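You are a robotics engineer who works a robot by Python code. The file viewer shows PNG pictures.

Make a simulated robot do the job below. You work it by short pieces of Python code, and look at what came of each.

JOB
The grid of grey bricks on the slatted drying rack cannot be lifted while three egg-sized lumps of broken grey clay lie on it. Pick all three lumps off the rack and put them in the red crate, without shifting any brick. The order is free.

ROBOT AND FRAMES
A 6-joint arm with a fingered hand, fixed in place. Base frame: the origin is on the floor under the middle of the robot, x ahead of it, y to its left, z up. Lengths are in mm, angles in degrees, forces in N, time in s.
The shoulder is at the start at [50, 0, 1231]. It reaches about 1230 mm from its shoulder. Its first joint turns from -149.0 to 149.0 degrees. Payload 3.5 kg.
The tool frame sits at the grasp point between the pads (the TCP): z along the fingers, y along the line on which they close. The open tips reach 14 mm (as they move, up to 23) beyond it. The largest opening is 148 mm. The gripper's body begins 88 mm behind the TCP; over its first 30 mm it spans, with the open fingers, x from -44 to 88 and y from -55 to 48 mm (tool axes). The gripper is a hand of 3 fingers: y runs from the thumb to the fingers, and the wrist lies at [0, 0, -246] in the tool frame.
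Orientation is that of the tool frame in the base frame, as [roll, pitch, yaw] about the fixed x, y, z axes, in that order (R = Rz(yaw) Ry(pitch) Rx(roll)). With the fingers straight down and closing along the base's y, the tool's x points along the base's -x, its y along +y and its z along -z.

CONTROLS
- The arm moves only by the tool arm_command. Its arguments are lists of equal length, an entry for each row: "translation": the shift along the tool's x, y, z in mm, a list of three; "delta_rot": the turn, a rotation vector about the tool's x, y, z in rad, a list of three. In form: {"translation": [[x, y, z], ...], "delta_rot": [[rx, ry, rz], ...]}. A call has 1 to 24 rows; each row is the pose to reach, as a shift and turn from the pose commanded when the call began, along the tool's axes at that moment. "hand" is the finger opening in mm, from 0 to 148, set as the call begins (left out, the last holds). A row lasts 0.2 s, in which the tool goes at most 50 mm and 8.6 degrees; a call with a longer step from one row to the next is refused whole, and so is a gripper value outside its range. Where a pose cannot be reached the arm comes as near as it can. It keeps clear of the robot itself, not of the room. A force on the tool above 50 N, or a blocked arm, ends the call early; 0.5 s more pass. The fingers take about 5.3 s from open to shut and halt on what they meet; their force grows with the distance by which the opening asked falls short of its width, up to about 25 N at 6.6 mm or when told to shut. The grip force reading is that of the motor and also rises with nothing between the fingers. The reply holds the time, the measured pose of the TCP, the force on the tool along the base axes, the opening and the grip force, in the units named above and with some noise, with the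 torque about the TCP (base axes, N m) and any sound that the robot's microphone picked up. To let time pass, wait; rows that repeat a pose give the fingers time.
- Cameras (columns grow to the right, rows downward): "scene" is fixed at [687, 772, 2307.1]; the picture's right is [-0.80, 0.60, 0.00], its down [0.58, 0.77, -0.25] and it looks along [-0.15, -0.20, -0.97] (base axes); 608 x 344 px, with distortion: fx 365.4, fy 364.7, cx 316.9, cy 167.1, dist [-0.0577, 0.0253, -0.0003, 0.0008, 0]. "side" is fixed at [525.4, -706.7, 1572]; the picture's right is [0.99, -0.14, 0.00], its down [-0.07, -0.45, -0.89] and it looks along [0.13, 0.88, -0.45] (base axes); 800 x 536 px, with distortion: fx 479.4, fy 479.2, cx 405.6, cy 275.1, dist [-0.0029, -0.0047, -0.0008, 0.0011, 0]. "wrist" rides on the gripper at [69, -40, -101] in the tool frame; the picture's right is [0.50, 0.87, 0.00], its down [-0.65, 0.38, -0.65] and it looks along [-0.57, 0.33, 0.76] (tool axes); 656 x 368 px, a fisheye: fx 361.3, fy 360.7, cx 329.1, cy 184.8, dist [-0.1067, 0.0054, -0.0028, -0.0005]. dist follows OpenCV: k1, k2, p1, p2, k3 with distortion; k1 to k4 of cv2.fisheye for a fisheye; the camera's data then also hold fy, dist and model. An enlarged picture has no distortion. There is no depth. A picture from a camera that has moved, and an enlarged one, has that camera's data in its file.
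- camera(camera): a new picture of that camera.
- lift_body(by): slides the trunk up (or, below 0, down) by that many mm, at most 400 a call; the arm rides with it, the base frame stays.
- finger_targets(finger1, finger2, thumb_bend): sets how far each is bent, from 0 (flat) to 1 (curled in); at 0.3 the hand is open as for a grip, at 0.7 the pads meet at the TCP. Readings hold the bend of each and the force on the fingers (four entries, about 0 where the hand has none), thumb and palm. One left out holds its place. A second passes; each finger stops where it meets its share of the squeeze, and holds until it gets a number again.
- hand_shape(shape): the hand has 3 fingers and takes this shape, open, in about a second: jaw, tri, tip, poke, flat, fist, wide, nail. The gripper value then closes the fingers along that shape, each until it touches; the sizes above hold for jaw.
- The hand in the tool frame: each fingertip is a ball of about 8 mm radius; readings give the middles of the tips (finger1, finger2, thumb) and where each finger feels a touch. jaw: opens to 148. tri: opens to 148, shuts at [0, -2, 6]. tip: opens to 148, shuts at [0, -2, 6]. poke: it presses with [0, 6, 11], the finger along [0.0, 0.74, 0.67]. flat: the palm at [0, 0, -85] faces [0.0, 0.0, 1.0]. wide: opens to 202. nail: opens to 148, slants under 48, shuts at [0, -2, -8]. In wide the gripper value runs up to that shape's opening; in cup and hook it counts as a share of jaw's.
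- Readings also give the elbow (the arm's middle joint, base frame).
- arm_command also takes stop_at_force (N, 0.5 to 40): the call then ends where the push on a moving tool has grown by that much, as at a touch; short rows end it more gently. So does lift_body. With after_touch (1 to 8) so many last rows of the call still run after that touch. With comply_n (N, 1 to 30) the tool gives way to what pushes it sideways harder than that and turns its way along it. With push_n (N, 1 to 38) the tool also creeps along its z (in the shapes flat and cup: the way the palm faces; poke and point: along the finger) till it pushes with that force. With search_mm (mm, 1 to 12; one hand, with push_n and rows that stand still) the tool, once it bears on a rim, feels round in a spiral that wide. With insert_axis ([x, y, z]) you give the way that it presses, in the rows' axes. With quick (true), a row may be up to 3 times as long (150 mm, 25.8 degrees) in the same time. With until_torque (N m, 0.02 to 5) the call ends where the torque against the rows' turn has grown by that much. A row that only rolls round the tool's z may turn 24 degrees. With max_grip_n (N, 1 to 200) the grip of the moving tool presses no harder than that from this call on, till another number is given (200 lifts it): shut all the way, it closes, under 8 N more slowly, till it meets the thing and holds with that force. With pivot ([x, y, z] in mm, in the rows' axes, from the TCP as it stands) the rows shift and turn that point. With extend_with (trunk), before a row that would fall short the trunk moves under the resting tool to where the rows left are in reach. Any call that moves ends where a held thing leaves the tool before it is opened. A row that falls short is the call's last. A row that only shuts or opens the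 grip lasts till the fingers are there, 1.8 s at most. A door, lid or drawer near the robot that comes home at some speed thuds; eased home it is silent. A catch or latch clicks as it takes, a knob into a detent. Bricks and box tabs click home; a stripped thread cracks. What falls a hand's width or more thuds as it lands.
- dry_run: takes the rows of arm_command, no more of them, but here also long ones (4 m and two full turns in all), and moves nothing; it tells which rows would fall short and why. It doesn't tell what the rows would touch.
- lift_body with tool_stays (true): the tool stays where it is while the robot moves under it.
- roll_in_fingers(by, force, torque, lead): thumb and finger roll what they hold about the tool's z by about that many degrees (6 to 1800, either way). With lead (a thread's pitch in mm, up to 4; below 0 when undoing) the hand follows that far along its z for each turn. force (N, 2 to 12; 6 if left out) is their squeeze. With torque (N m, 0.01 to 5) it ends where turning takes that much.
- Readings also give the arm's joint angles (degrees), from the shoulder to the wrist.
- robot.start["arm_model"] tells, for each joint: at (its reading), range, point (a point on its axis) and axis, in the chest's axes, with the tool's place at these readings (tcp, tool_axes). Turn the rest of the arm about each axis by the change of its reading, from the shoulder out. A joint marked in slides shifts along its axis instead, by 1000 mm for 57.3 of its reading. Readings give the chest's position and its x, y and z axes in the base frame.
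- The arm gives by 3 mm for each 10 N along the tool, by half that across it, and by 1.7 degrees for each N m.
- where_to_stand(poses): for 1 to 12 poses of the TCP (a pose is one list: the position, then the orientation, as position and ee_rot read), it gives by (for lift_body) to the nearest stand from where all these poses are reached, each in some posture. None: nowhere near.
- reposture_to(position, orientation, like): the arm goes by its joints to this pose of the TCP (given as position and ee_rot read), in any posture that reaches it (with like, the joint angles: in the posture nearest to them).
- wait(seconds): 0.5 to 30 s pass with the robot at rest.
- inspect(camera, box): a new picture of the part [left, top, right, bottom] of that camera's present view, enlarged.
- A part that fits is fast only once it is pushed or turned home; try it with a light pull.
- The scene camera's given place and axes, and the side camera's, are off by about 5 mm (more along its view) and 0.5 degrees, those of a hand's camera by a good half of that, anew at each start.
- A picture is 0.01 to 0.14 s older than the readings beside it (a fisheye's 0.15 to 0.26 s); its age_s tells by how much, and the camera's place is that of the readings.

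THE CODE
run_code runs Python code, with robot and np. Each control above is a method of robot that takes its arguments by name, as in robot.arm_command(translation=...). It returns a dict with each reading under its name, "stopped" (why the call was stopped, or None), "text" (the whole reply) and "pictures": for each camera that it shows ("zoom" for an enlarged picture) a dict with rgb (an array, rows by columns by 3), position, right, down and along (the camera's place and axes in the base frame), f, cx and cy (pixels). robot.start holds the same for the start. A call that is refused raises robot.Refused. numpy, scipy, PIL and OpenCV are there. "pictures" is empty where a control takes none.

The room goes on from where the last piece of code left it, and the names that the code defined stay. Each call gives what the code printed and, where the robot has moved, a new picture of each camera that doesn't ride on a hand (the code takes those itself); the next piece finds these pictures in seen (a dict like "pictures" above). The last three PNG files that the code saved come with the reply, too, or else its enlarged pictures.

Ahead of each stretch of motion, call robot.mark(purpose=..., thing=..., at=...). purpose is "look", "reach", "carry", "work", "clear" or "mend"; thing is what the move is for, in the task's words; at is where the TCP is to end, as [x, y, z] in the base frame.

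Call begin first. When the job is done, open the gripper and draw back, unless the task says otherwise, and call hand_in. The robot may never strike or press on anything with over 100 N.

Request:
begin()

```text
The code runs in /workdir/runs/start0.
time: 0.0
position: [836.4, -273.1, 985.4]
ee_rot: [179.9, 0.0, -179.9]
wrist_force: [-0.6, -0.3, 0.2]
moment: [0.0, -0.01, 0.02]
opening: 147.8
finger_force: 0.1
shape: jaw
bend: [0.3, 0.3, 0.3]
finger forces: [0.0, 0.1, 0.0, 0.0, 0.0, 0.0]
fingertips: [[70.5, 40.8, 6.2], [-70.8, 40.8, 6.0], [0.8, -82.6, 5.8]]
joint angles: [19.2, 0.0, 9.8, 12.8, 0.1, -90.0, -109.2]
elbow: [743.9, -239.1, 1231.5]
trunk travel left (down, up): [-746.0, 224.0]
chest position: [1.0, -1.0, 1230.8]
chest axes: [[1.0, 0.0, 0.0], [0.0, 1.0, 0.0], [0.0, 0.0, 1.0]]
at 0 s; pictures: scene, side
```

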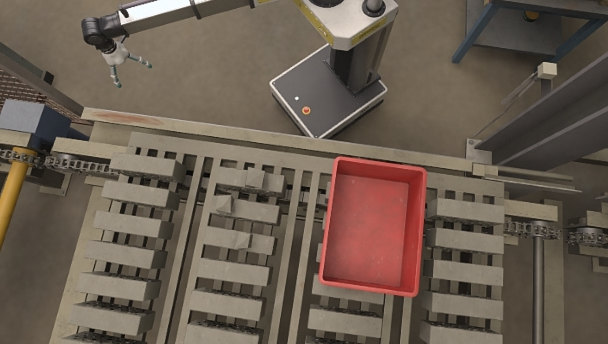

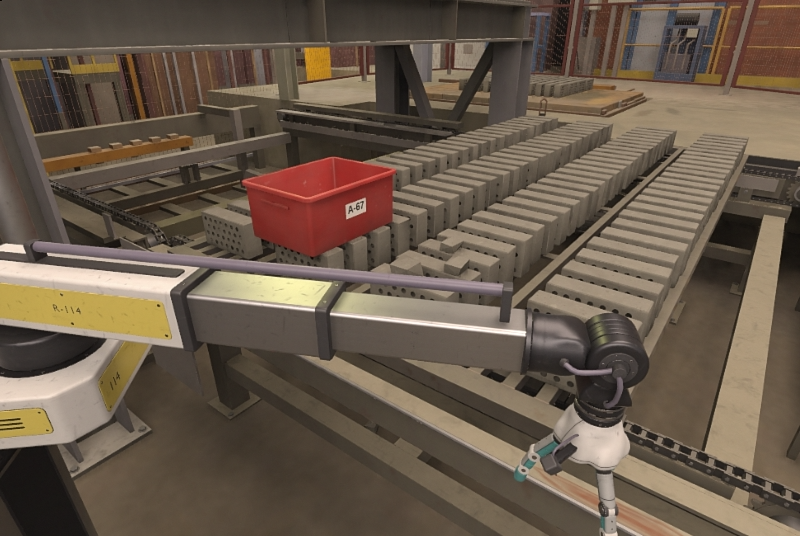

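```python
import json
print({k:v for k,v in robot.start.items() if k not in('pictures','text')})
from PIL import Image
def save(p,n,s=1):
    im=Image.fromarray(np.array(p['rgb']).astype('uint8'))
    if s!=1: im=im.resize((int(im.width*s),int(im.height*s)),Image.LANCZOS)
    im.save(n)
a=robot.inspect(camera='scene',box=[190,150,310,270]); za=a['pictures']['zoom']; print(a['text']); print({k:v for k,v in za.items() if k!='rgb'}, za['rgb'].shape)
b=robot.inspect(camera='side',box=[360,210,520,320]); zb=b['pictures']['zoom']; print({k:v for k,v in zb.items() if k!='rgb'}, zb['rgb'].shape)
w=robot.camera(camera='wrist'); pw=w['pictures']['wrist']; print({k:v for k,v in pw.items() if k!='rgb'})
save(za,'a.png');save(zb,'b.png');save(pw,'w.png')
```

```text
{'stopped': None, 'time': 0.0, 'position': [836.4, -273.1, 985.4], 'ee_rot': [179.9, 0.0, -179.9], 'wrist_force': [-0.6, -0.3, 0.2], 'moment': [0.0, -0.01, 0.02], 'opening': 147.8, 'finger_force': 0.1, 'shape': 'jaw', 'bend': [0.3, 0.3, 0.3], 'finger forces': [0.0, 0.1, 0.0, 0.0, 0.0, 0.0], 'fingertips': [[70.5, 40.8, 6.2], [-70.8, 40.8, 6.0], [0.8, -82.6, 5.8]], 'joint angles': [19.2, 0.0, 9.8, 12.8, 0.1, -90.0, -109.2], 'elbow': [743.9, -239.1, 1231.5], 'trunk travel left (down, up)': [-746.0, 224.0], 'chest position': [1.0, -1.0, 1230.8], 'chest axes': [[1.0, 0.0, 0.0], [0.0, 1.0, 0.0], [0.0, 0.0, 1.0]], 'arm_model': {'at': [19.19, 0.0, 9.78, 12.77, 0.08, -89.98, -109.18], 'range': [[-147.0, 147.0], [0.0, 0.0], [0.0, 16.0], [0.0, 16.0], [-164.0, 164.0], [-115.0, 115.0], [-172.0, 172.0]], 'point': [[50.0, 0.0, -109.9], [50.0, 0.0, 0.1], [513.4, -161.3, 0.1], [742.8, -241.1, 0.1], [742.8, -241.1, 0.1], [837.2, -273.9, 0.1], [837.3, -273.9, -64.9]], 'axis': [[0.0, 0.0, -1.0], [0.0, 0.0, 0.0], [0.9445, -0.3286, 0.0], [0.9445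, -0.3286, 0.0], [0.9445, -0.3286, 0.0], [-0.3286, -0.9445, -0.0014], [0.0008, 0.0012, -1.0]], 'slides': [False, False, True, True, False, False, False], 'tcp': [837.4, -273.6, -245.6], 'tool_axes': [[-1.0, 0.0001, -0.0008], [0.0001, 1.0, 0.0012], [0.0008, 0.0012, -1.0]]}}
2.84 times; it has an f, cx and cy of its own
{'position': array([ 687. ,  772. , 2307.1]), 'right': array([-0.7993,  0.6009,  0.    ]), 'down': array([ 0.5821,  0.7743, -0.2481]), 'along': array([-0.1491, -0.1983, -0.9687]), 'f': 1038.9, 'cx': 496.3, 'cy': 49.0, 'age_s': 0.105} (346, 608, 3)
{'position': array([ 525.4, -706.7, 1572. ]), 'right': array([ 0.9894, -0.1449,  0.    ]), 'down': array([-0.0653, -0.446 , -0.8927]), 'along': array([ 0.1293,  0.8832, -0.4507]), 'f': 2341.9, 'cx': 232.1, 'cy': 318.1, 'age_s': 0.091} (538, 800, 3)
{'position': array([ 768.5, -314.1, 1085.9]), 'right': array([-0.5014,  0.8652,  0.001 ]), 'down': array([0.6535, 0.3779, 0.6558]), 'along': array([ 0.567 ,  0.3295, -0.7549]), 'f': 361.3, 'cx': 329.1, 'cy': 184.8, 'fy': 360.7, 'dist': array([-0.1067,  0.0054, -0.0028, -0.0005]), 'model': 'fisheye', 'age_s': 0.185}
at 0 s; pictures: a.png, b.png, w.png
```

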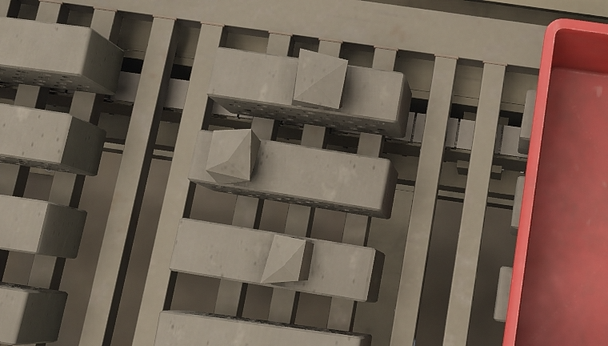

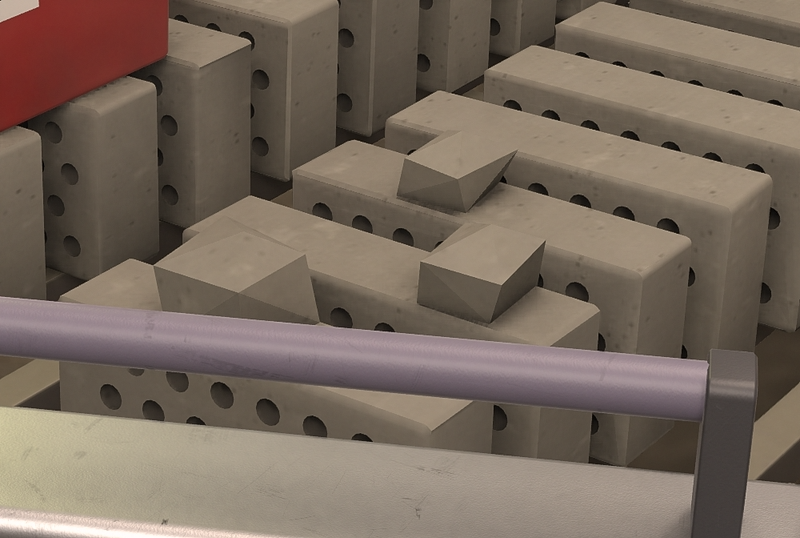

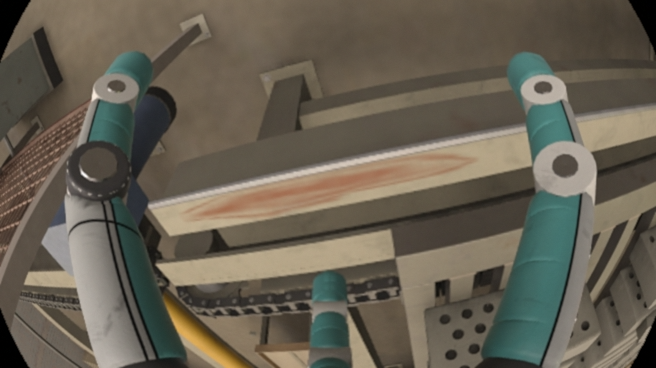

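```python
Z={}
def insp(cam,box,name,s=1):
    r=robot.inspect(camera=cam,box=box); z=r['pictures']['zoom']; Z[name]=z; save(z,name+'.png',s); print(name,r['text'],z['f'],z['cx'],z['cy'],z['rgb'].shape); return z
insp('scene',[200,160,300,217],'s1',2)
insp('scene',[190,207,290,264],'s2',2)
insp('side',[375,225,485,298],'d1',1.5)
```

```text
s1 6.01 times; it has an f, cx and cy of its own 2195.3 708.7 42.6 (346, 608, 3)
s2 5.94 times; it has an f, cx and cy of its own 2169.1 764.6 -237.5 (346, 608, 3)
d1 7.27 times; it has an f, cx and cy of its own 3487.6 222.7 367.5 (538, 800, 3)
at 0 s; pictures: s1.png, s2.png, d1.png
```

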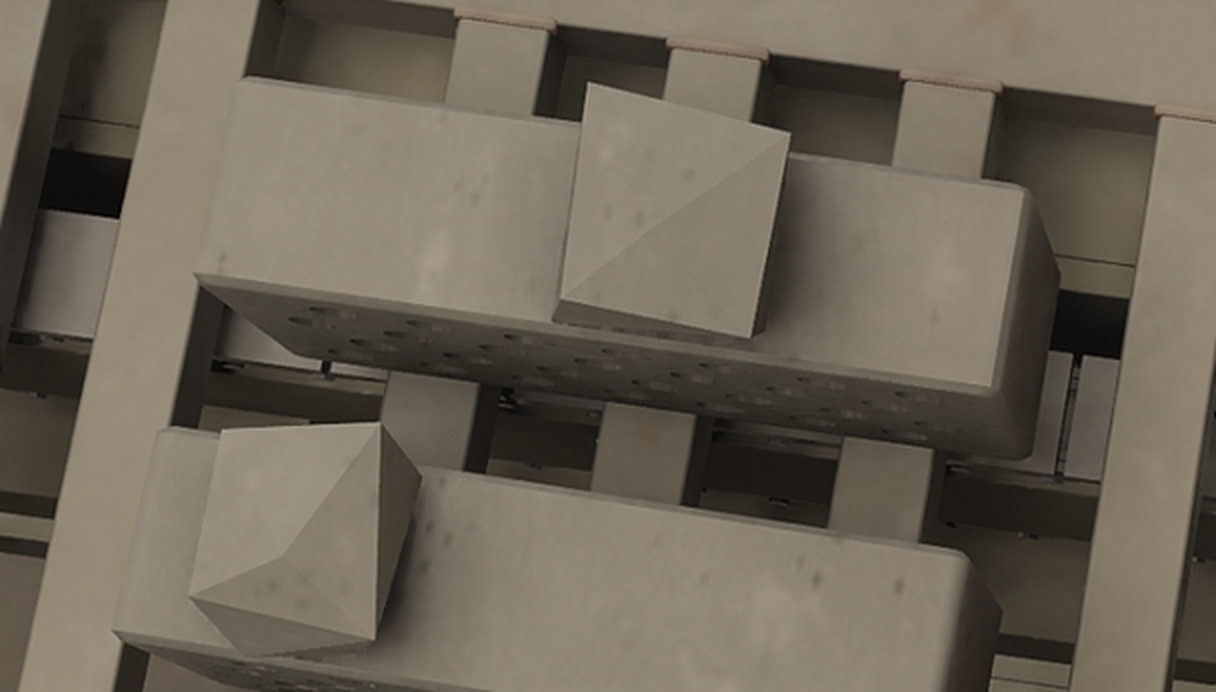

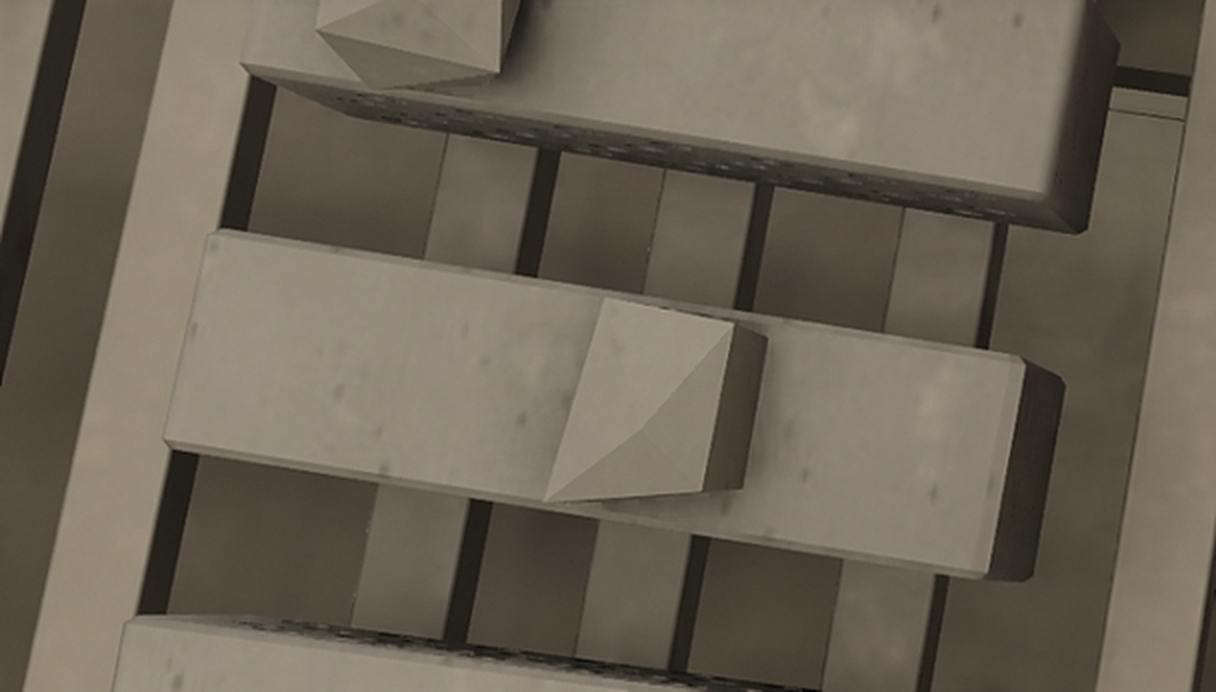

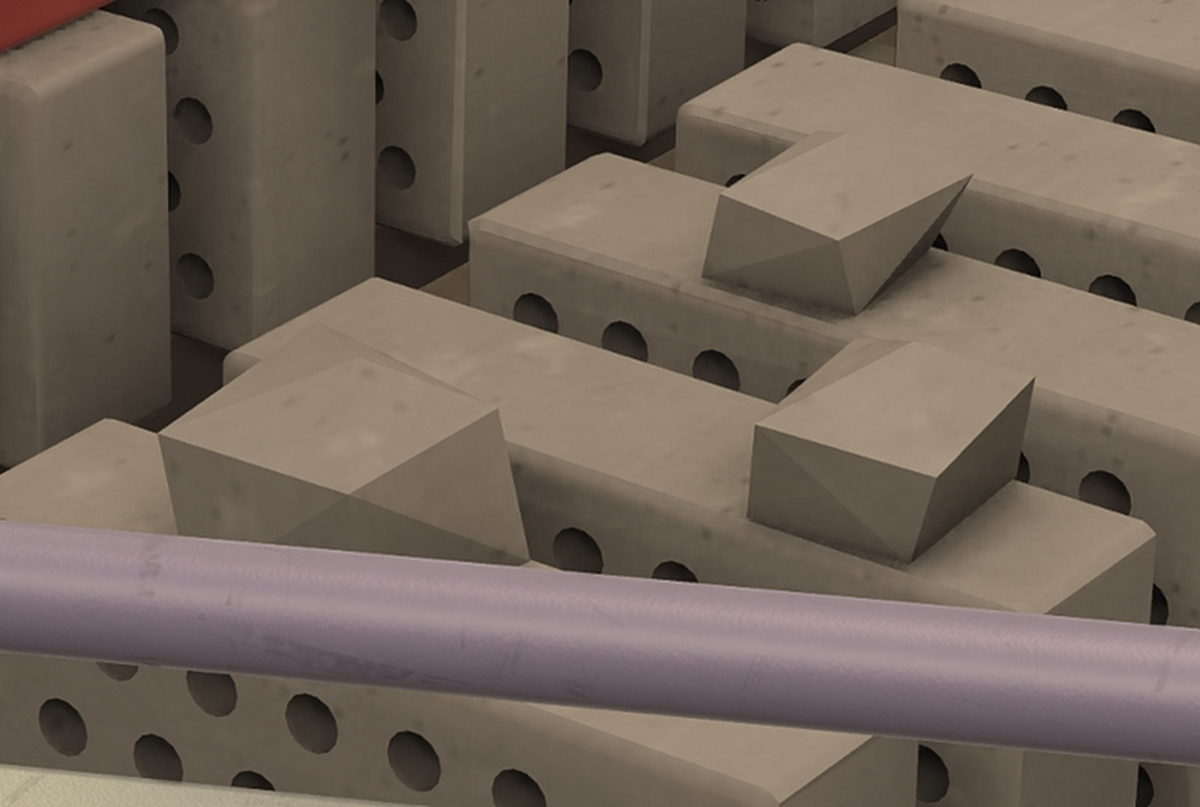

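```python
def ray(p,u,v,s=1):
    u=(u+0.5)/s-0.5; v=(v+0.5)/s-0.5
    d=np.array(p['right'])*(u-p['cx'])/p['f']+np.array(p['down'])*(v-p['cy'])/p['f']+np.array(p['along'])
    return np.array(p['position'],float),d/np.linalg.norm(d)
def tri(*rays):
    A=np.zeros((3,3));b=np.zeros(3)
    for o,d in rays:
        M=np.eye(3)-np.outer(d,d);A+=M;b+=M@o
    x=np.linalg.solve(A,b)
    return x,[round(float(np.linalg.norm(np.cross(x-o,d))),1) for o,d in rays]
def onz(r,z):
    o,d=r; return o+d*(z-o[2])/d[2]
np.set_printoptions(precision=1,suppress=True)
P={}
for n,s,a,b in [('A1','s1',(588,83),(350,494)),('A2','s1',(790,132),(159,433)),('A3','s1',(752,337),(325,325)),('A4','s1',(560,298),(497,409)),('A4b','s1',(553,320),(528,561)),
 ('B1','s1',(221,430),(935,477)),('B2','s1',(380,422),(756,426)),('B3','s1',(375,639),(860,337)),('B4','s1',(190,597),(1034,377)),('Bp','s1',(283,556),(912,342)),('B2b','s1',(421,476),(748,516)),
 ('C1','s2',(604,297),(838,240)),('C2','s2',(733,322),(721,193)),('C3','s2',(702,491),(815,133)),('C4','s2',(545,500),(972,175)),('C2b','s2',(768,337),(703,276)),
 ('b3a','s2',(1022,358),(470,222)),('b3b','s2',(988,574),(606,153)),('b2a','s1',(117,632),(1152,525)),('b2b','s1',(965,552),(225,355)),('b2c','s2',(1043,195),(374,278)),('b1c','s1',(993,388),(107,419))]:
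    x,e=tri(ray(Z[s],*a,2),ray(Z['d1'],*b,1.5)); P[n]=x; print(n,x,e)
insp('scene',[300,145,450,305],'s3',2)
insp('side',[230,140,410,270],'d3',1.5)
```

```text
A1 [ 687.5  363.7 1040.3] [1.7, 1.7]
A2 [ 648.2  410.9 1036.3] [1.3, 1.3]
A3 [ 693.7  456.3 1041.1] [0.3, 0.3]
A4 [ 730.6  411.8 1036.6] [2.0, 2.0]
A4b [737.6 405.4 998.5] [1.9, 1.9]
B1 [ 832.5  382.  1026. ] [2.9, 2.9]
B2 [ 794.   408.9 1029.3] [2.2, 2.2]
B3 [ 831.5  460.7 1027.1] [1.5, 1.5]
B4 [ 866.2  419.8 1032.6] [2.5, 2.5]
Bp [ 837.1  428.  1040.2] [2.5, 2.5]
B2b [795.9 421.3 998.7] [2.2, 2.2]
C1 [ 843.6  532.8 1022.1] [2.0, 2.0]
C2 [ 817.6  561.8 1024.9] [1.6, 1.6]
C3 [ 851.6  596.4 1026.3] [1.7, 1.7]
C4 [ 889.7  570.8 1022.2] [1.9, 1.9]
C2b [814.6 567.3 998.4] [1.5, 1.5]
b3a [758.5 617.3 996.5] [1.0, 1.0]
b3b [804.1 662.  996.1] [0.6, 0.6]
b2a [894.4 405.7 997. ] [2.5, 2.5]
b2b [679.6 537.7 997.1] [1.1, 1.1]
b2c [725.8 581.9 997. ] [0.8, 0.8]
b1c [644.2 502.2 997.4] [0.7, 0.7]
s3 2.13 times; it has an f, cx and cy of its own 777.5 178.5 47.3 (346, 608, 3)
d3 4.13 times; it has an f, cx and cy of its own 1979.5 754.1 558.3 (538, 800, 3)
at 0 s; pictures: s3.png, d3.png
```

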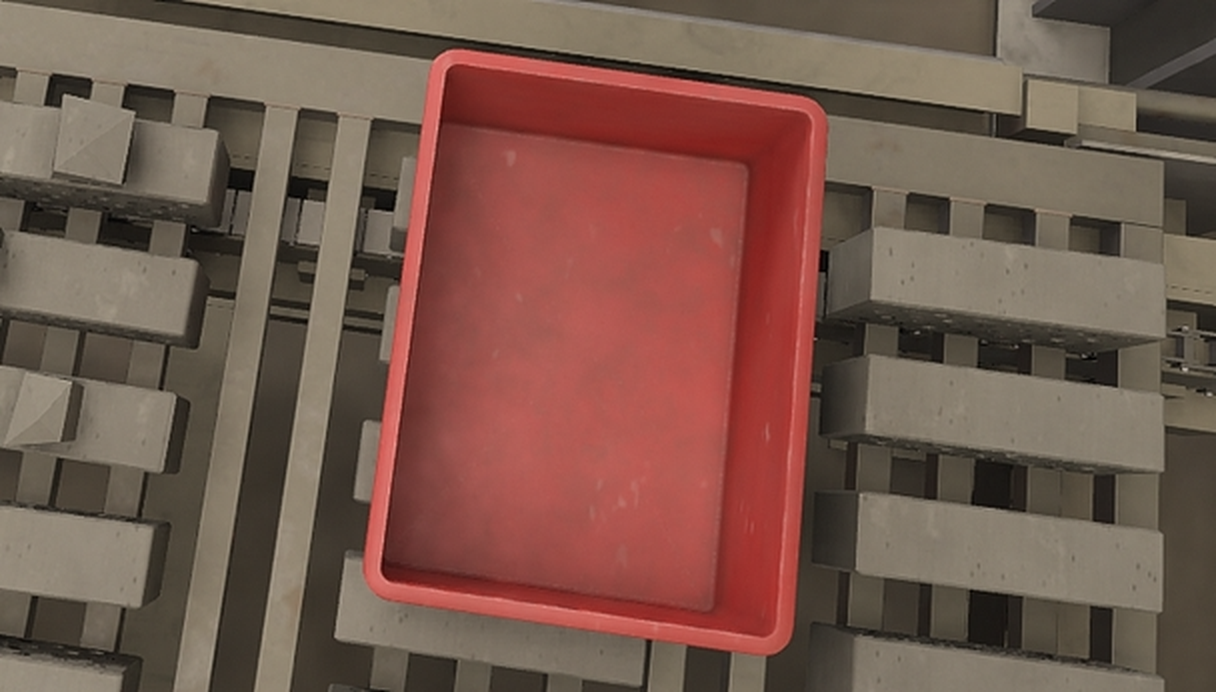

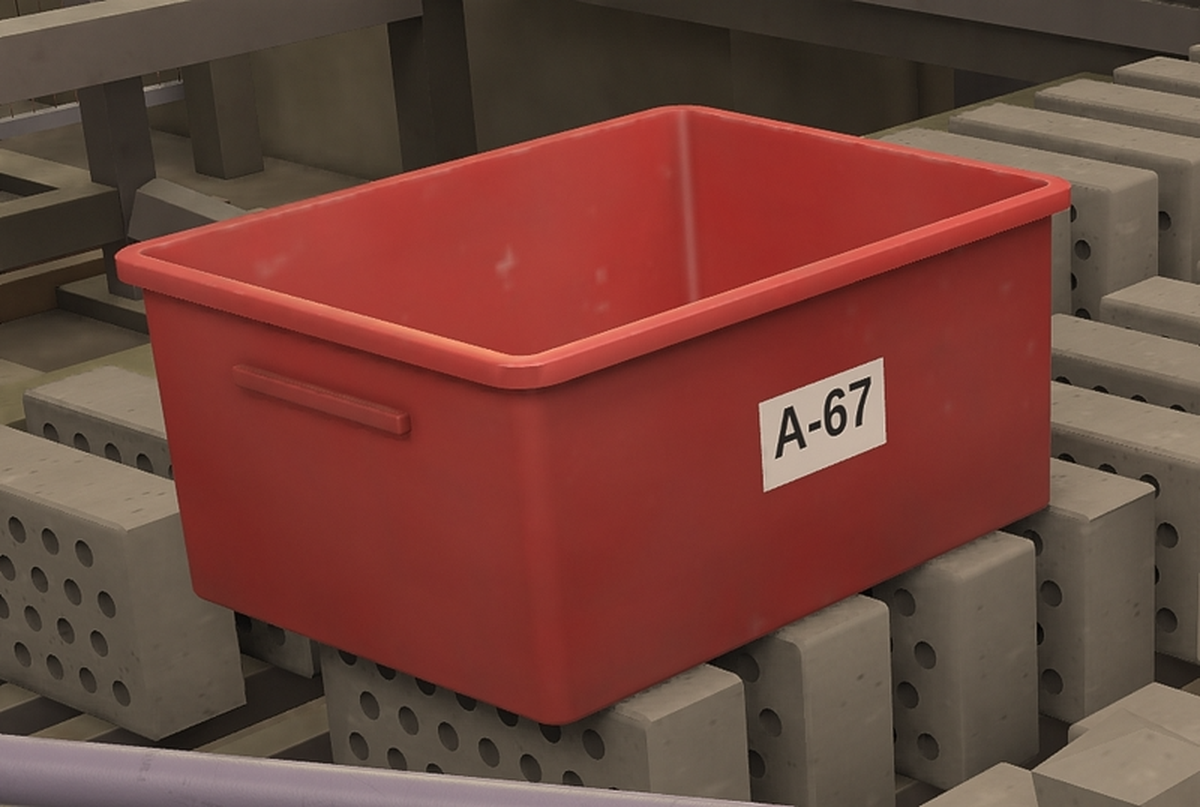

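```python
for n,a,b in [('k1',(438,52),(525,367)),('k2',(824,102),(116,252)),('k3',(785,651),(680,105)),('k4',(366,592),(1071,182))]:
    x,e=tri(ray(Z['s3'],*a,2),ray(Z['d3'],*b,1.5)); P[n]=x; print(n,x,e)
kc=np.mean([P['k%d'%i] for i in (1,2,3,4)],0);print(kc)
for L in 'ABC':
    c=np.mean([P[L+str(i)] for i in (1,2,3,4)],0); print(L,c,np.hypot(c[0]-50,c[1]))
    for i,j in((1,2),(4,3),(1,4),(2,3)):
        d=P[L+str(j)]-P[L+str(i)];print('  ',i,j,np.linalg.norm(d[:2]).round(1),np.degrees(np.arctan2(d[1],d[0])).round(1))
insp('side',[0,0,400,268],'d4',1.5)
insp('side',[200,140,320,220],'d5',1.5)
r=robot.camera(camera='scene');save(r['pictures']['scene'],'sc0.png',2); SC0=r['pictures']['scene']
r=robot.camera(camera='side');SD0=r['pictures']['side']
```

```text
k1 [ 444.9  550.4 1177. ] [0.7, 0.7]
k2 [ 241.4  755.3 1179.8] [3.2, 3.2]
k3 [ 516.1 1032.3 1177.5] [0.8, 0.8]
k4 [ 720.1  828.8 1176.6] [2.0, 2.0]
[ 480.6  791.7 1177.7]
A [ 690.   410.7 1038.6] 760.4454561668331
   1 2 61.4 129.7
   4 3 57.8 129.7
   1 4 64.7 48.1
   2 3 64.3 44.9
B [ 831.1  417.8 1028.7] 885.7969466874155
   1 2 47.0 145.0
   4 3 53.6 130.3
   1 4 50.7 48.3
   2 3 64.0 54.1
C [ 850.6  565.5 1023.9] 980.1778878774008
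   1 2 38.9 131.8
   4 3 45.9 146.0
   1 4 59.7 39.4
   2 3 48.5 45.6
d4 1.98 times; it has an f, cx and cy of its own 948.2 811.0 548.6 (538, 800, 3)
d5 6.65 times; it has an f, cx and cy of its own 3186.2 1369.4 901.7 (538, 800, 3)
at 0 s; pictures: d4.png, d5.png, sc0.png
```

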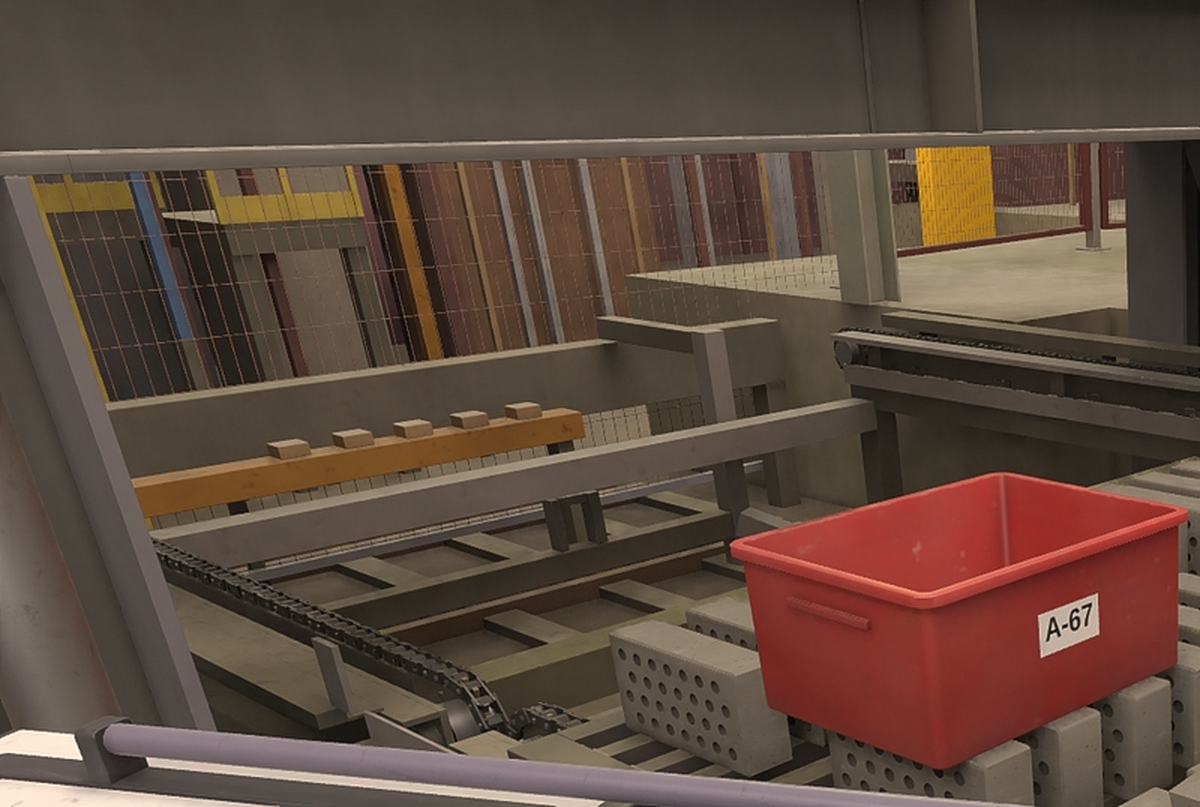

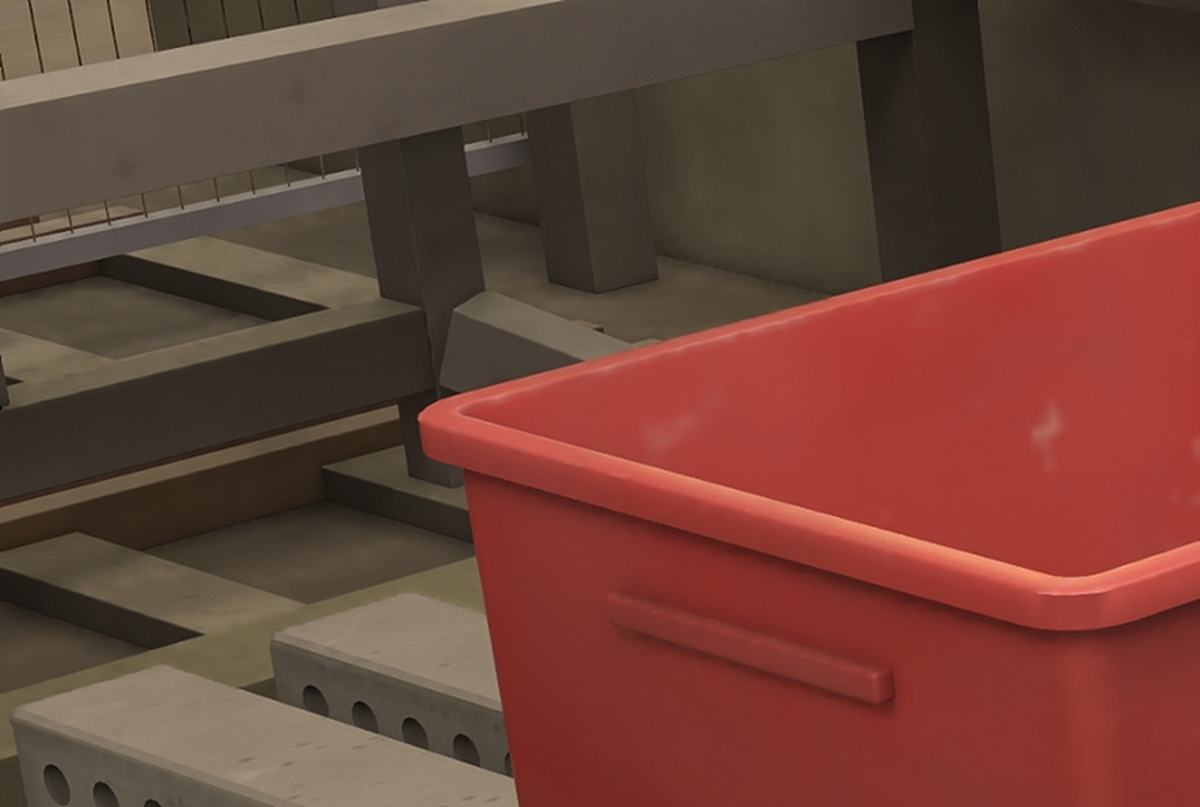

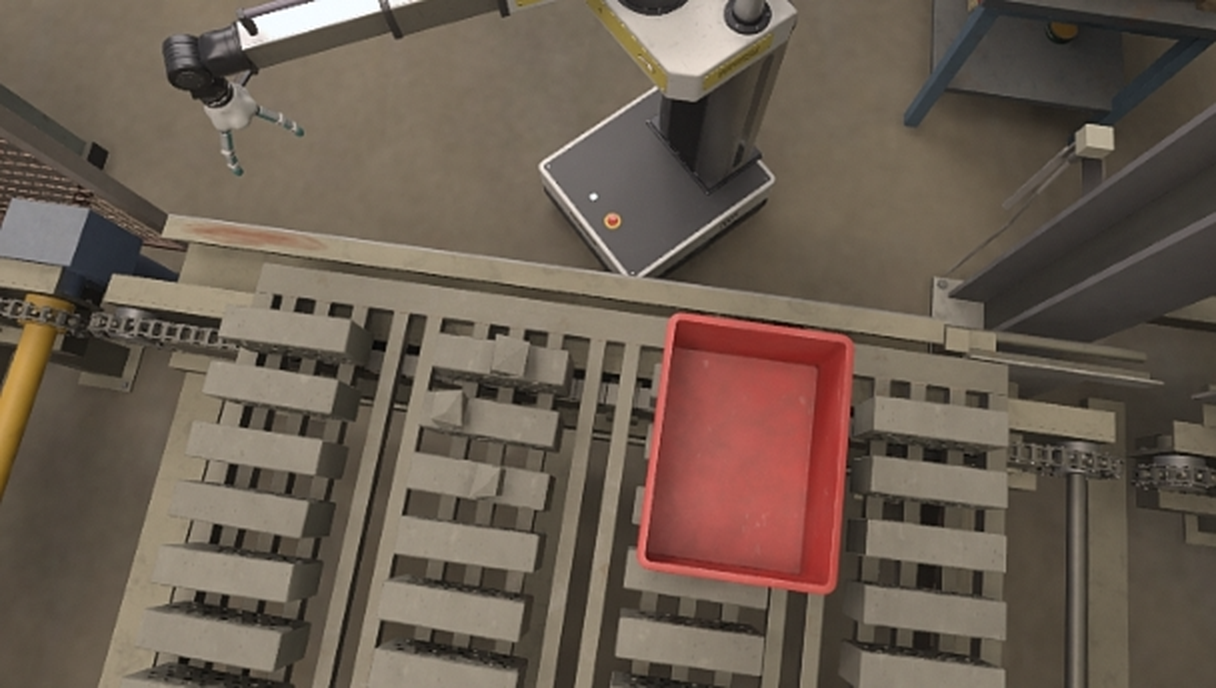

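```python
from scipy.spatial.transform import Rotation as Ro
for dz in (-20,-60,-120,-215,-260):
    r=robot.dry_run(translation=[[0,0,dz]],delta_rot=[[0,0,0]]); print(dz,r['text'])
print(r.keys())
print(robot.where_to_stand(poses=[[690,410,1012,180,0,-135],[831,418,1012,180,0,-135],[850,565,1012,180,0,-135]])['text'])
print(robot.where_to_stand(poses=[[480,790,1205,180,0,-135]])['text'])
print(robot.where_to_stand(poses=[[480,790,1230,180,0,-135]])['text'])
```

```text
-20 would fall short: row 1 (row 1: the arm can't take that pose from this posture; short by 20.0 mm and 0.0 degrees; no clear posture reaches the last pose from here; with extend_with the robot looks for a place from which the rows are in reach)
fingertips at the last pose, as now bent (base frame): [[766.0, -233.0, 999.0], [908.0, -233.0, 999.0], [837.0, -356.0, 999.0]]
-60 would fall short: row 1 (row 1: the arm can't take that pose from this posture; short by 60.0 mm and 0.0 degrees; no clear posture reaches the last pose from here; with extend_with the robot looks for a place from which the rows are in reach)
fingertips at the last pose, as now bent (base frame): [[766.0, -233.0, 1039.0], [908.0, -233.0, 1039.0], [837.0, -356.0, 1039.0]]
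-120 would fall short: row 1 (row 1: the arm can't take that pose from this posture; short by 121.0 mm and 0.0 degrees; no clear posture reaches the last pose from here; with extend_with the robot looks for a place from which the rows are in reach)
fingertips at the last pose, as now bent (base frame): [[766.0, -233.0, 1099.0], [908.0, -233.0, 1099.0], [837.0, -356.0, 1099.0]]
-215 would fall short: row 1 (row 1: the arm can't take that pose from this posture; short by 216.0 mm and 0.0 degrees; no clear posture reaches the last pose from here; with extend_with the robot looks for a place from which the rows are in reach)
fingertips at the last pose, as now bent (base frame): [[766.0, -233.0, 1194.0], [908.0, -233.0, 1194.0], [837.0, -356.0, 1194.0]]
-260 would fall short: row 1 (row 1: the arm can't take that pose from this posture; short by 261.0 mm and 0.0 degrees; no clear posture reaches the last pose from here; with extend_with the robot looks for a place from which the rows are in reach)
fingertips at the last pose, as now bent (base frame): [[766.0, -233.0, 1239.0], [908.0, -233.0, 1239.0], [837.0, -356.0, 1239.0]]
dict_keys(['stopped', 'text', 'would fall short', 'fingertips at the last pose, as now bent (base frame)', 'pictures'])
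by: None
by: None
by: None
at 0 s; pictures: scene, side
```

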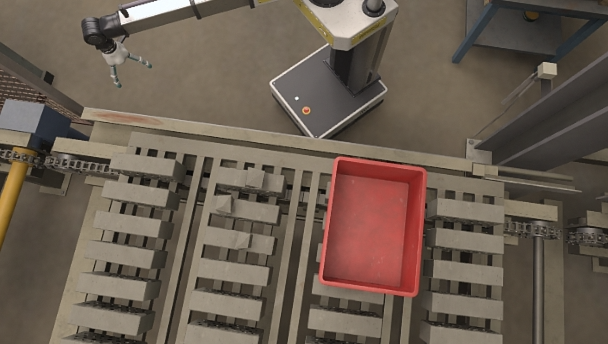

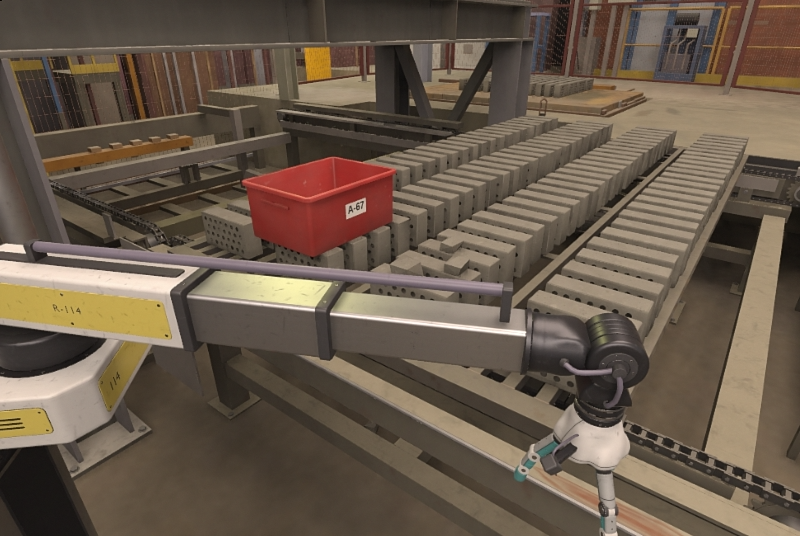

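```python
import cv2
def enh(name,s,lo=1,hi=99.5):
    g=cv2.cvtColor(np.array(Z[name]['rgb']).astype('uint8'),cv2.COLOR_RGB2GRAY).astype(float)
    a,b=np.percentile(g,[lo,hi]); g=np.clip((g-a)/(b-a),0,1)*255
    g=cv2.createCLAHE(2.5,(3,3)).apply(g.astype('uint8'))
    Image.fromarray(g).resize((int(g.shape[1]*s),int(g.shape[0]*s)),Image.LANCZOS).save(name+'.png')
insp('side',[380,248,436,286],'dA');enh('dA',1)
insp('side',[430,247,486,285],'dB');enh('dB',1)
insp('side',[424,227,480,265],'dC');enh('dC',1)
```

```text
dA 14.16 times; it has an f, cx and cy of its own 6786.4 366.0 383.3 (538, 800, 3)
dB 14.16 times; it has an f, cx and cy of its own 6786.4 -341.1 397.3 (538, 800, 3)
dC 14.13 times; it has an f, cx and cy of its own 6771.7 -255.5 679.7 (538, 800, 3)
at 0 s; pictures: dA.png, dB.png, dC.png
```

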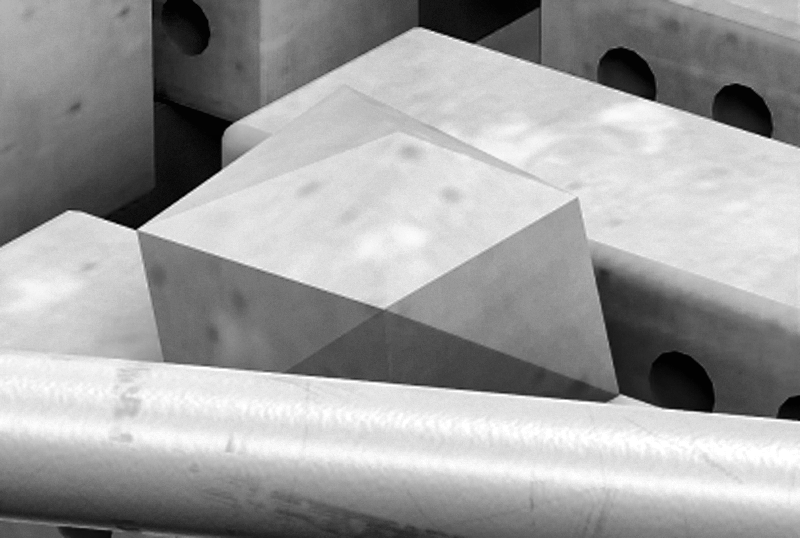

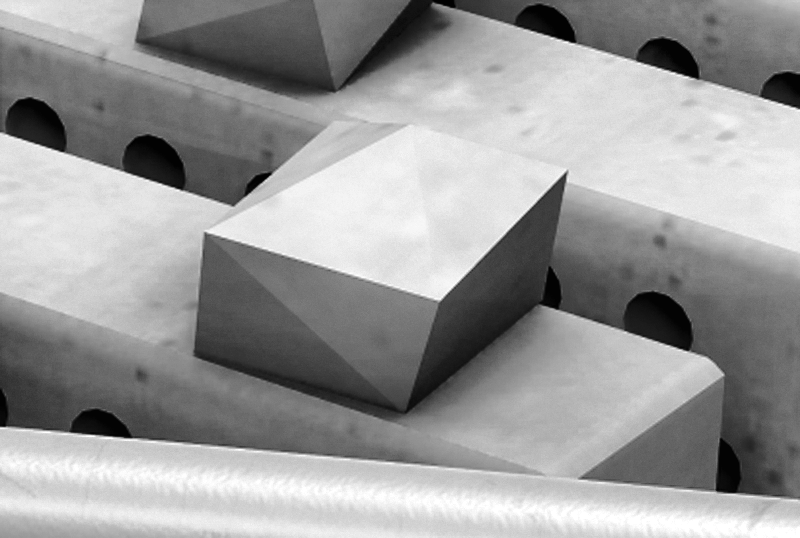

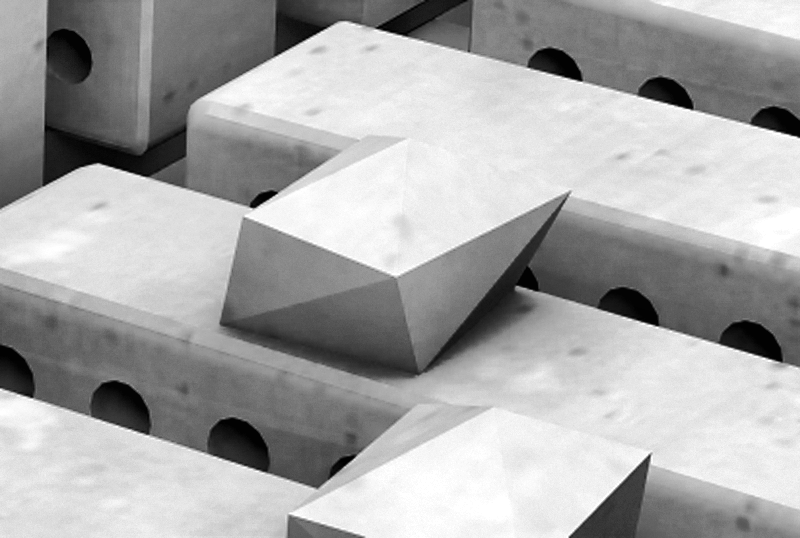

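```python
U=np.array([1,1,0])/2**.5; V=np.array([-1,1,0])/2**.5
def uv(p): return np.array([p@U,p@V,p[2]])
def xy(u,v,z): return U*u+V*v+np.array([0,0,z])
ZB=997.5
# half the disagreement of the two cameras
off=lambda n,s,a,sc: P[n]-onz(ray(Z[s],*a,sc),P[n][2])
print(off('B2b','s1',(421,476),2),off('B2b','d1',(748,516),1.5),off('C2b','s2',(768,337),2),off('C2b','d1',(703,276),1.5))
P['B1b']=onz(ray(Z['dB'],405,412),998.5)+off('B2b','d1',(748,516),1.5)
P['B4b']=onz(ray(Z['s1'],243,657,2),998.5)+off('B2b','s1',(421,476),2)
P['B4b_']=onz(ray(Z['dB'],540,305),998.5)+off('B2b','d1',(748,516),1.5)
P['B3b']=onz(ray(Z['s1'],370,648,2),998.5)+off('B2b','s1',(421,476),2)
P['C1b']=onz(ray(Z['dC'],418,374),998.5)+off('C2b','d1',(703,276),1.5)
P['C4b']=onz(ray(Z['dC'],514,289),998.5)+off('C2b','d1',(703,276),1.5)
P['C3b']=onz(ray(Z['s2'],742,488,2),998.5)+off('C2b','s2',(768,337),2)
P['A3b']=onz(ray(Z['s1'],765,332,2),998.5)+off('A4b','s1',(553,320),2)
for k in sorted(P): print(k,uv(P[k]))
print(uv(kc))
insp('scene',[235,165,277,192],'sA');enh('sA',1.5)
insp('scene',[203,191,245,218],'sB');enh('sB',1.5)
insp('scene',[220,227,262,254],'sC');enh('sC',1.5)
```

```text
[-2.2  0.5  0. ] [2.3 0.2 0. ] [-1.5  0.3  0. ] [1.5 0.2 0. ]
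A1 [ 743.3 -228.9 1040.3]
A2 [ 748.9 -167.8 1036.3]
A3 [ 813.2 -167.8 1041.1]
A3b [ 802.8 -170.6  998.5]
A4 [ 807.9 -225.4 1036.6]
A4b [ 808.2 -234.9  998.5]
B1 [ 858.7 -318.6 1026. ]
B1b [ 862.9 -309.8  998.5]
B2 [ 850.6 -272.3 1029.3]
B2b [ 860.7 -264.9  998.7]
B3 [ 913.8 -262.2 1027.1]
B3b [ 913.6 -269.8  998.5]
B4 [ 909.3 -315.7 1032.6]
B4b [ 921.5 -306.7  998.5]
B4b_ [ 917.6 -307.   998.5]
Bp [ 894.6 -289.3 1040.2]
C1 [ 973.3 -219.7 1022.1]
C1b [ 979.3 -221.7  998.5]
C2 [ 975.4 -180.9 1024.9]
C2b [ 977.2 -174.9  998.4]
C3 [1023.9 -180.4 1026.3]
C3b [1021.4 -174.4  998.5]
C4 [1032.7 -225.5 1022.2]
C4b [1029.  -215.   998.5]
b1c [ 810.6 -100.4  997.4]
b2a [ 919.3 -345.6  997. ]
b2b [ 860.7 -100.3  997.1]
b2c [ 924.6 -101.7  997. ]
b3a [972.8 -99.8 996.5]
b3b [1036.7 -100.5  996.1]
k1 [ 703.8   74.5 1177. ]
k2 [ 704.8  363.4 1179.8]
k3 [1094.9  365.  1177.5]
k4 [1095.2   76.8 1176.6]
[ 899.7  219.9 1177.7]
sA 12.73 times; it has an f, cx and cy of its own 4650.0 1080.7 26.4 (346, 608, 3)
sB 12.65 times; it has an f, cx and cy of its own 4620.5 1484.9 -304.0 (346, 608, 3)
sC 12.57 times; it has an f, cx and cy of its own 4591.4 1263.8 -756.7 (346, 608, 3)
at 0 s; pictures: sA.png, sB.png, sC.png
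```

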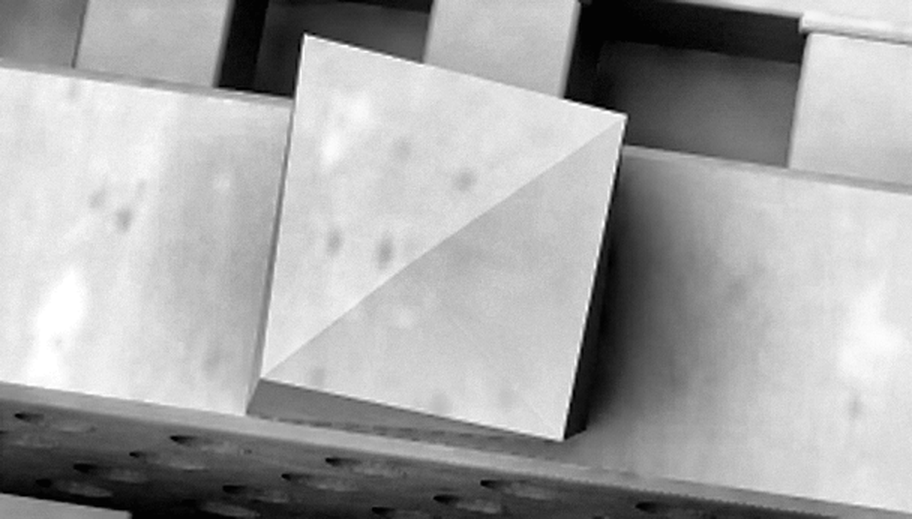

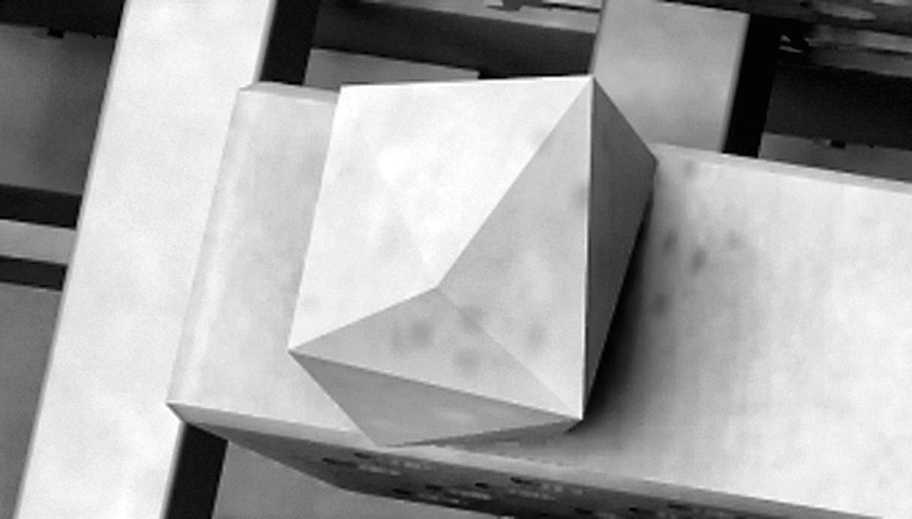

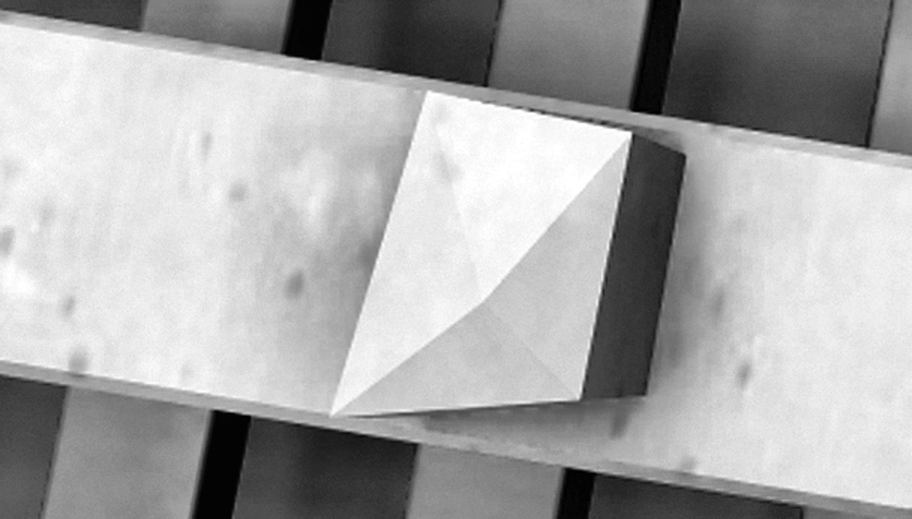

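```python
def Rof(e): return Ro.from_euler('xyz',e,degrees=True)
cmd={'p':np.array([836.8,-273.3,985.3]),'R':Rof([180,0,180])}
def prof(n,ramp=0.3):
    t=(np.arange(n)+0.5)/n; w=np.clip(np.minimum(t,1-t)/ramp,0,1); w=np.sin(w*np.pi/2); s=np.cumsum(w); return s/s[-1]
def rows(poses):
    Ri=cmd['R'].inv()
    return dict(translation=[Ri.apply(p-cmd['p']).tolist() for p,R in poses],delta_rot=[(Ri*R).as_rotvec().tolist() for p,R in poses])
def steps(poses):
    q=[(cmd['p'],cmd['R'])]+list(poses)
    return max(np.linalg.norm(a[0]-b[0]) for a,b in zip(q,q[1:])),max(np.degrees((a[1].inv()*b[1]).magnitude()) for a,b in zip(q,q[1:]))
def line(p,R,n):
    rv=(cmd['R'].inv()*R).as_rotvec()
    return [(cmd['p']+(p-cmd['p'])*s,cmd['R']*Ro.from_rotvec(rv*s)) for s in prof(n)]
def show(r):
    print(r['text']); print('stopped:',r['stopped'])
def go(poses,**k):
    r=robot.arm_command(**rows(poses),**k)
    if r['stopped'] is None and np.linalg.norm(np.array(r['position'])-poses[-1][0])<4: cmd['p'],cmd['R']=poses[-1][0].copy(),poses[-1][1]
    else: cmd['p'],cmd['R']=np.array(r['position']),Rof(r['ee_rot']); print('!! not at goal')
    return r
def lift(by,**k):
    r=robot.lift_body(by=float(by),**k)
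    if r['stopped'] is None and abs(r['position'][2]-cmd['p'][2]-by)<3: cmd['p']=cmd['p']+[0,0,by]
    else: cmd['p']=np.array([*cmd['p'][:2],r['position'][2]]); print('!! lift not at goal')
    return r
gA=xy(777,-198.5,1025); RG=Rof([180,0,135])
ps=line(np.array([gA[0],gA[1],cmd['p'][2]]),RG,19); print(steps(ps)); d=robot.dry_run(**rows(ps)); print(d['text'])
if steps(ps)[0]<49.5 and 'short by' not in d['text']:
    robot.mark(purpose='reach',thing='first lump of clay',at=gA.tolist())
    r=lift(110); show(r)
    if r['stopped'] is None and r['position'][2]>1090:
        r=go(line(np.array([gA[0],gA[1],cmd['p'][2]]),RG,19),hand=112); show(r)
        w=robot.camera(camera='wrist'); WA=w['pictures']['wrist']; save(WA,'w.png',2)
```

```text
(np.float64(46.904547769300514), np.float64(3.0238483646997176))
would fall short: row 16, 17, 18 (row 16: the arm can't take that pose from this posture; short by 30.0 mm and 2.0 degrees; another posture of the arm reaches the last pose; with extend_with the robot looks for a place from which the rows are in reach)
fingertips at the last pose, as now bent (base frame): [[669.0, 488.0, 980.0], [770.0, 388.0, 980.0], [633.0, 351.0, 980.0]]
at 0 s; pictures: scene, side
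```

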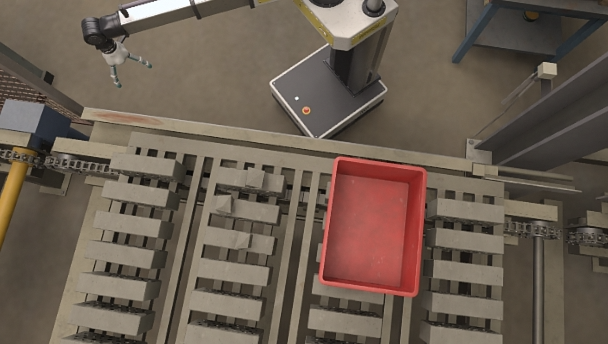

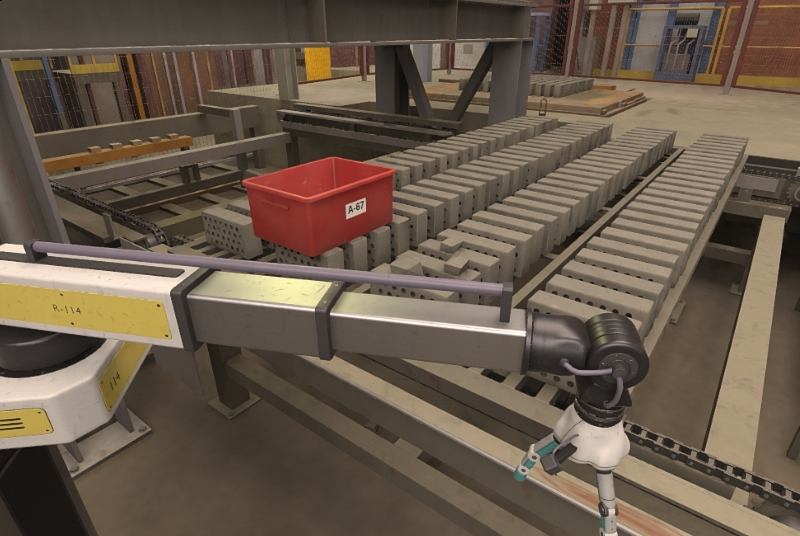

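```python
KEY='fingertips at the last pose, as now bent (base frame)'
def tipsat(t): return np.array(robot.dry_run(translation=[t],delta_rot=[[0,0,0]])[KEY]).mean(0)
t0=tipsat([0,0,0]);print(t0)
ax=[(tipsat((np.eye(3)[i]*3900).tolist())-tipsat((-np.eye(3)[i]*3900).tolist()))/7800 for i in range(2)]
print([a.round(5).tolist() for a in ax])
Rc=Ro.from_matrix(np.array([ax[0],ax[1],np.cross(*ax)]).T); print(Rc.as_euler('xyz',degrees=True).tolist())
cmd['R']=Rc
ps=line(np.array([gA[0],gA[1],cmd['p'][2]]),RG,19); print(steps(ps)); d=robot.dry_run(**rows(ps)); print(d['text'])
ps=line(np.array([gA[0],gA[1],cmd['p'][2]]),RG,22); print(steps(ps)); d=robot.dry_run(**rows(ps)); print(d['text'])
```

```text
[ 837. -274.  979.]
Traceback (most recent call last):
  File "code9", line 4, in <module>
    ax=[(tipsat((np.eye(3)[i]*3900).tolist())-tipsat((-np.eye(3)[i]*3900).tolist()))/7800 for i in range(2)]
         ~~~~~~^^^^^^^^^^^^^^^^^^^^^^^^^^^^^^
  File "code9", line 2, in tipsat
    def tipsat(t): return np.array(robot.dry_run(translation=[t],delta_rot=[[0,0,0]])[KEY]).mean(0)
                                   ~~~~~~~~~~~~~^^^^^^^^^^^^^^^^^^^^^^^^^^^^^^^^^^^^^
Refused: 3900.0 is not a number from -1500 to 1500
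at 0 s; pictures: scene, side
```

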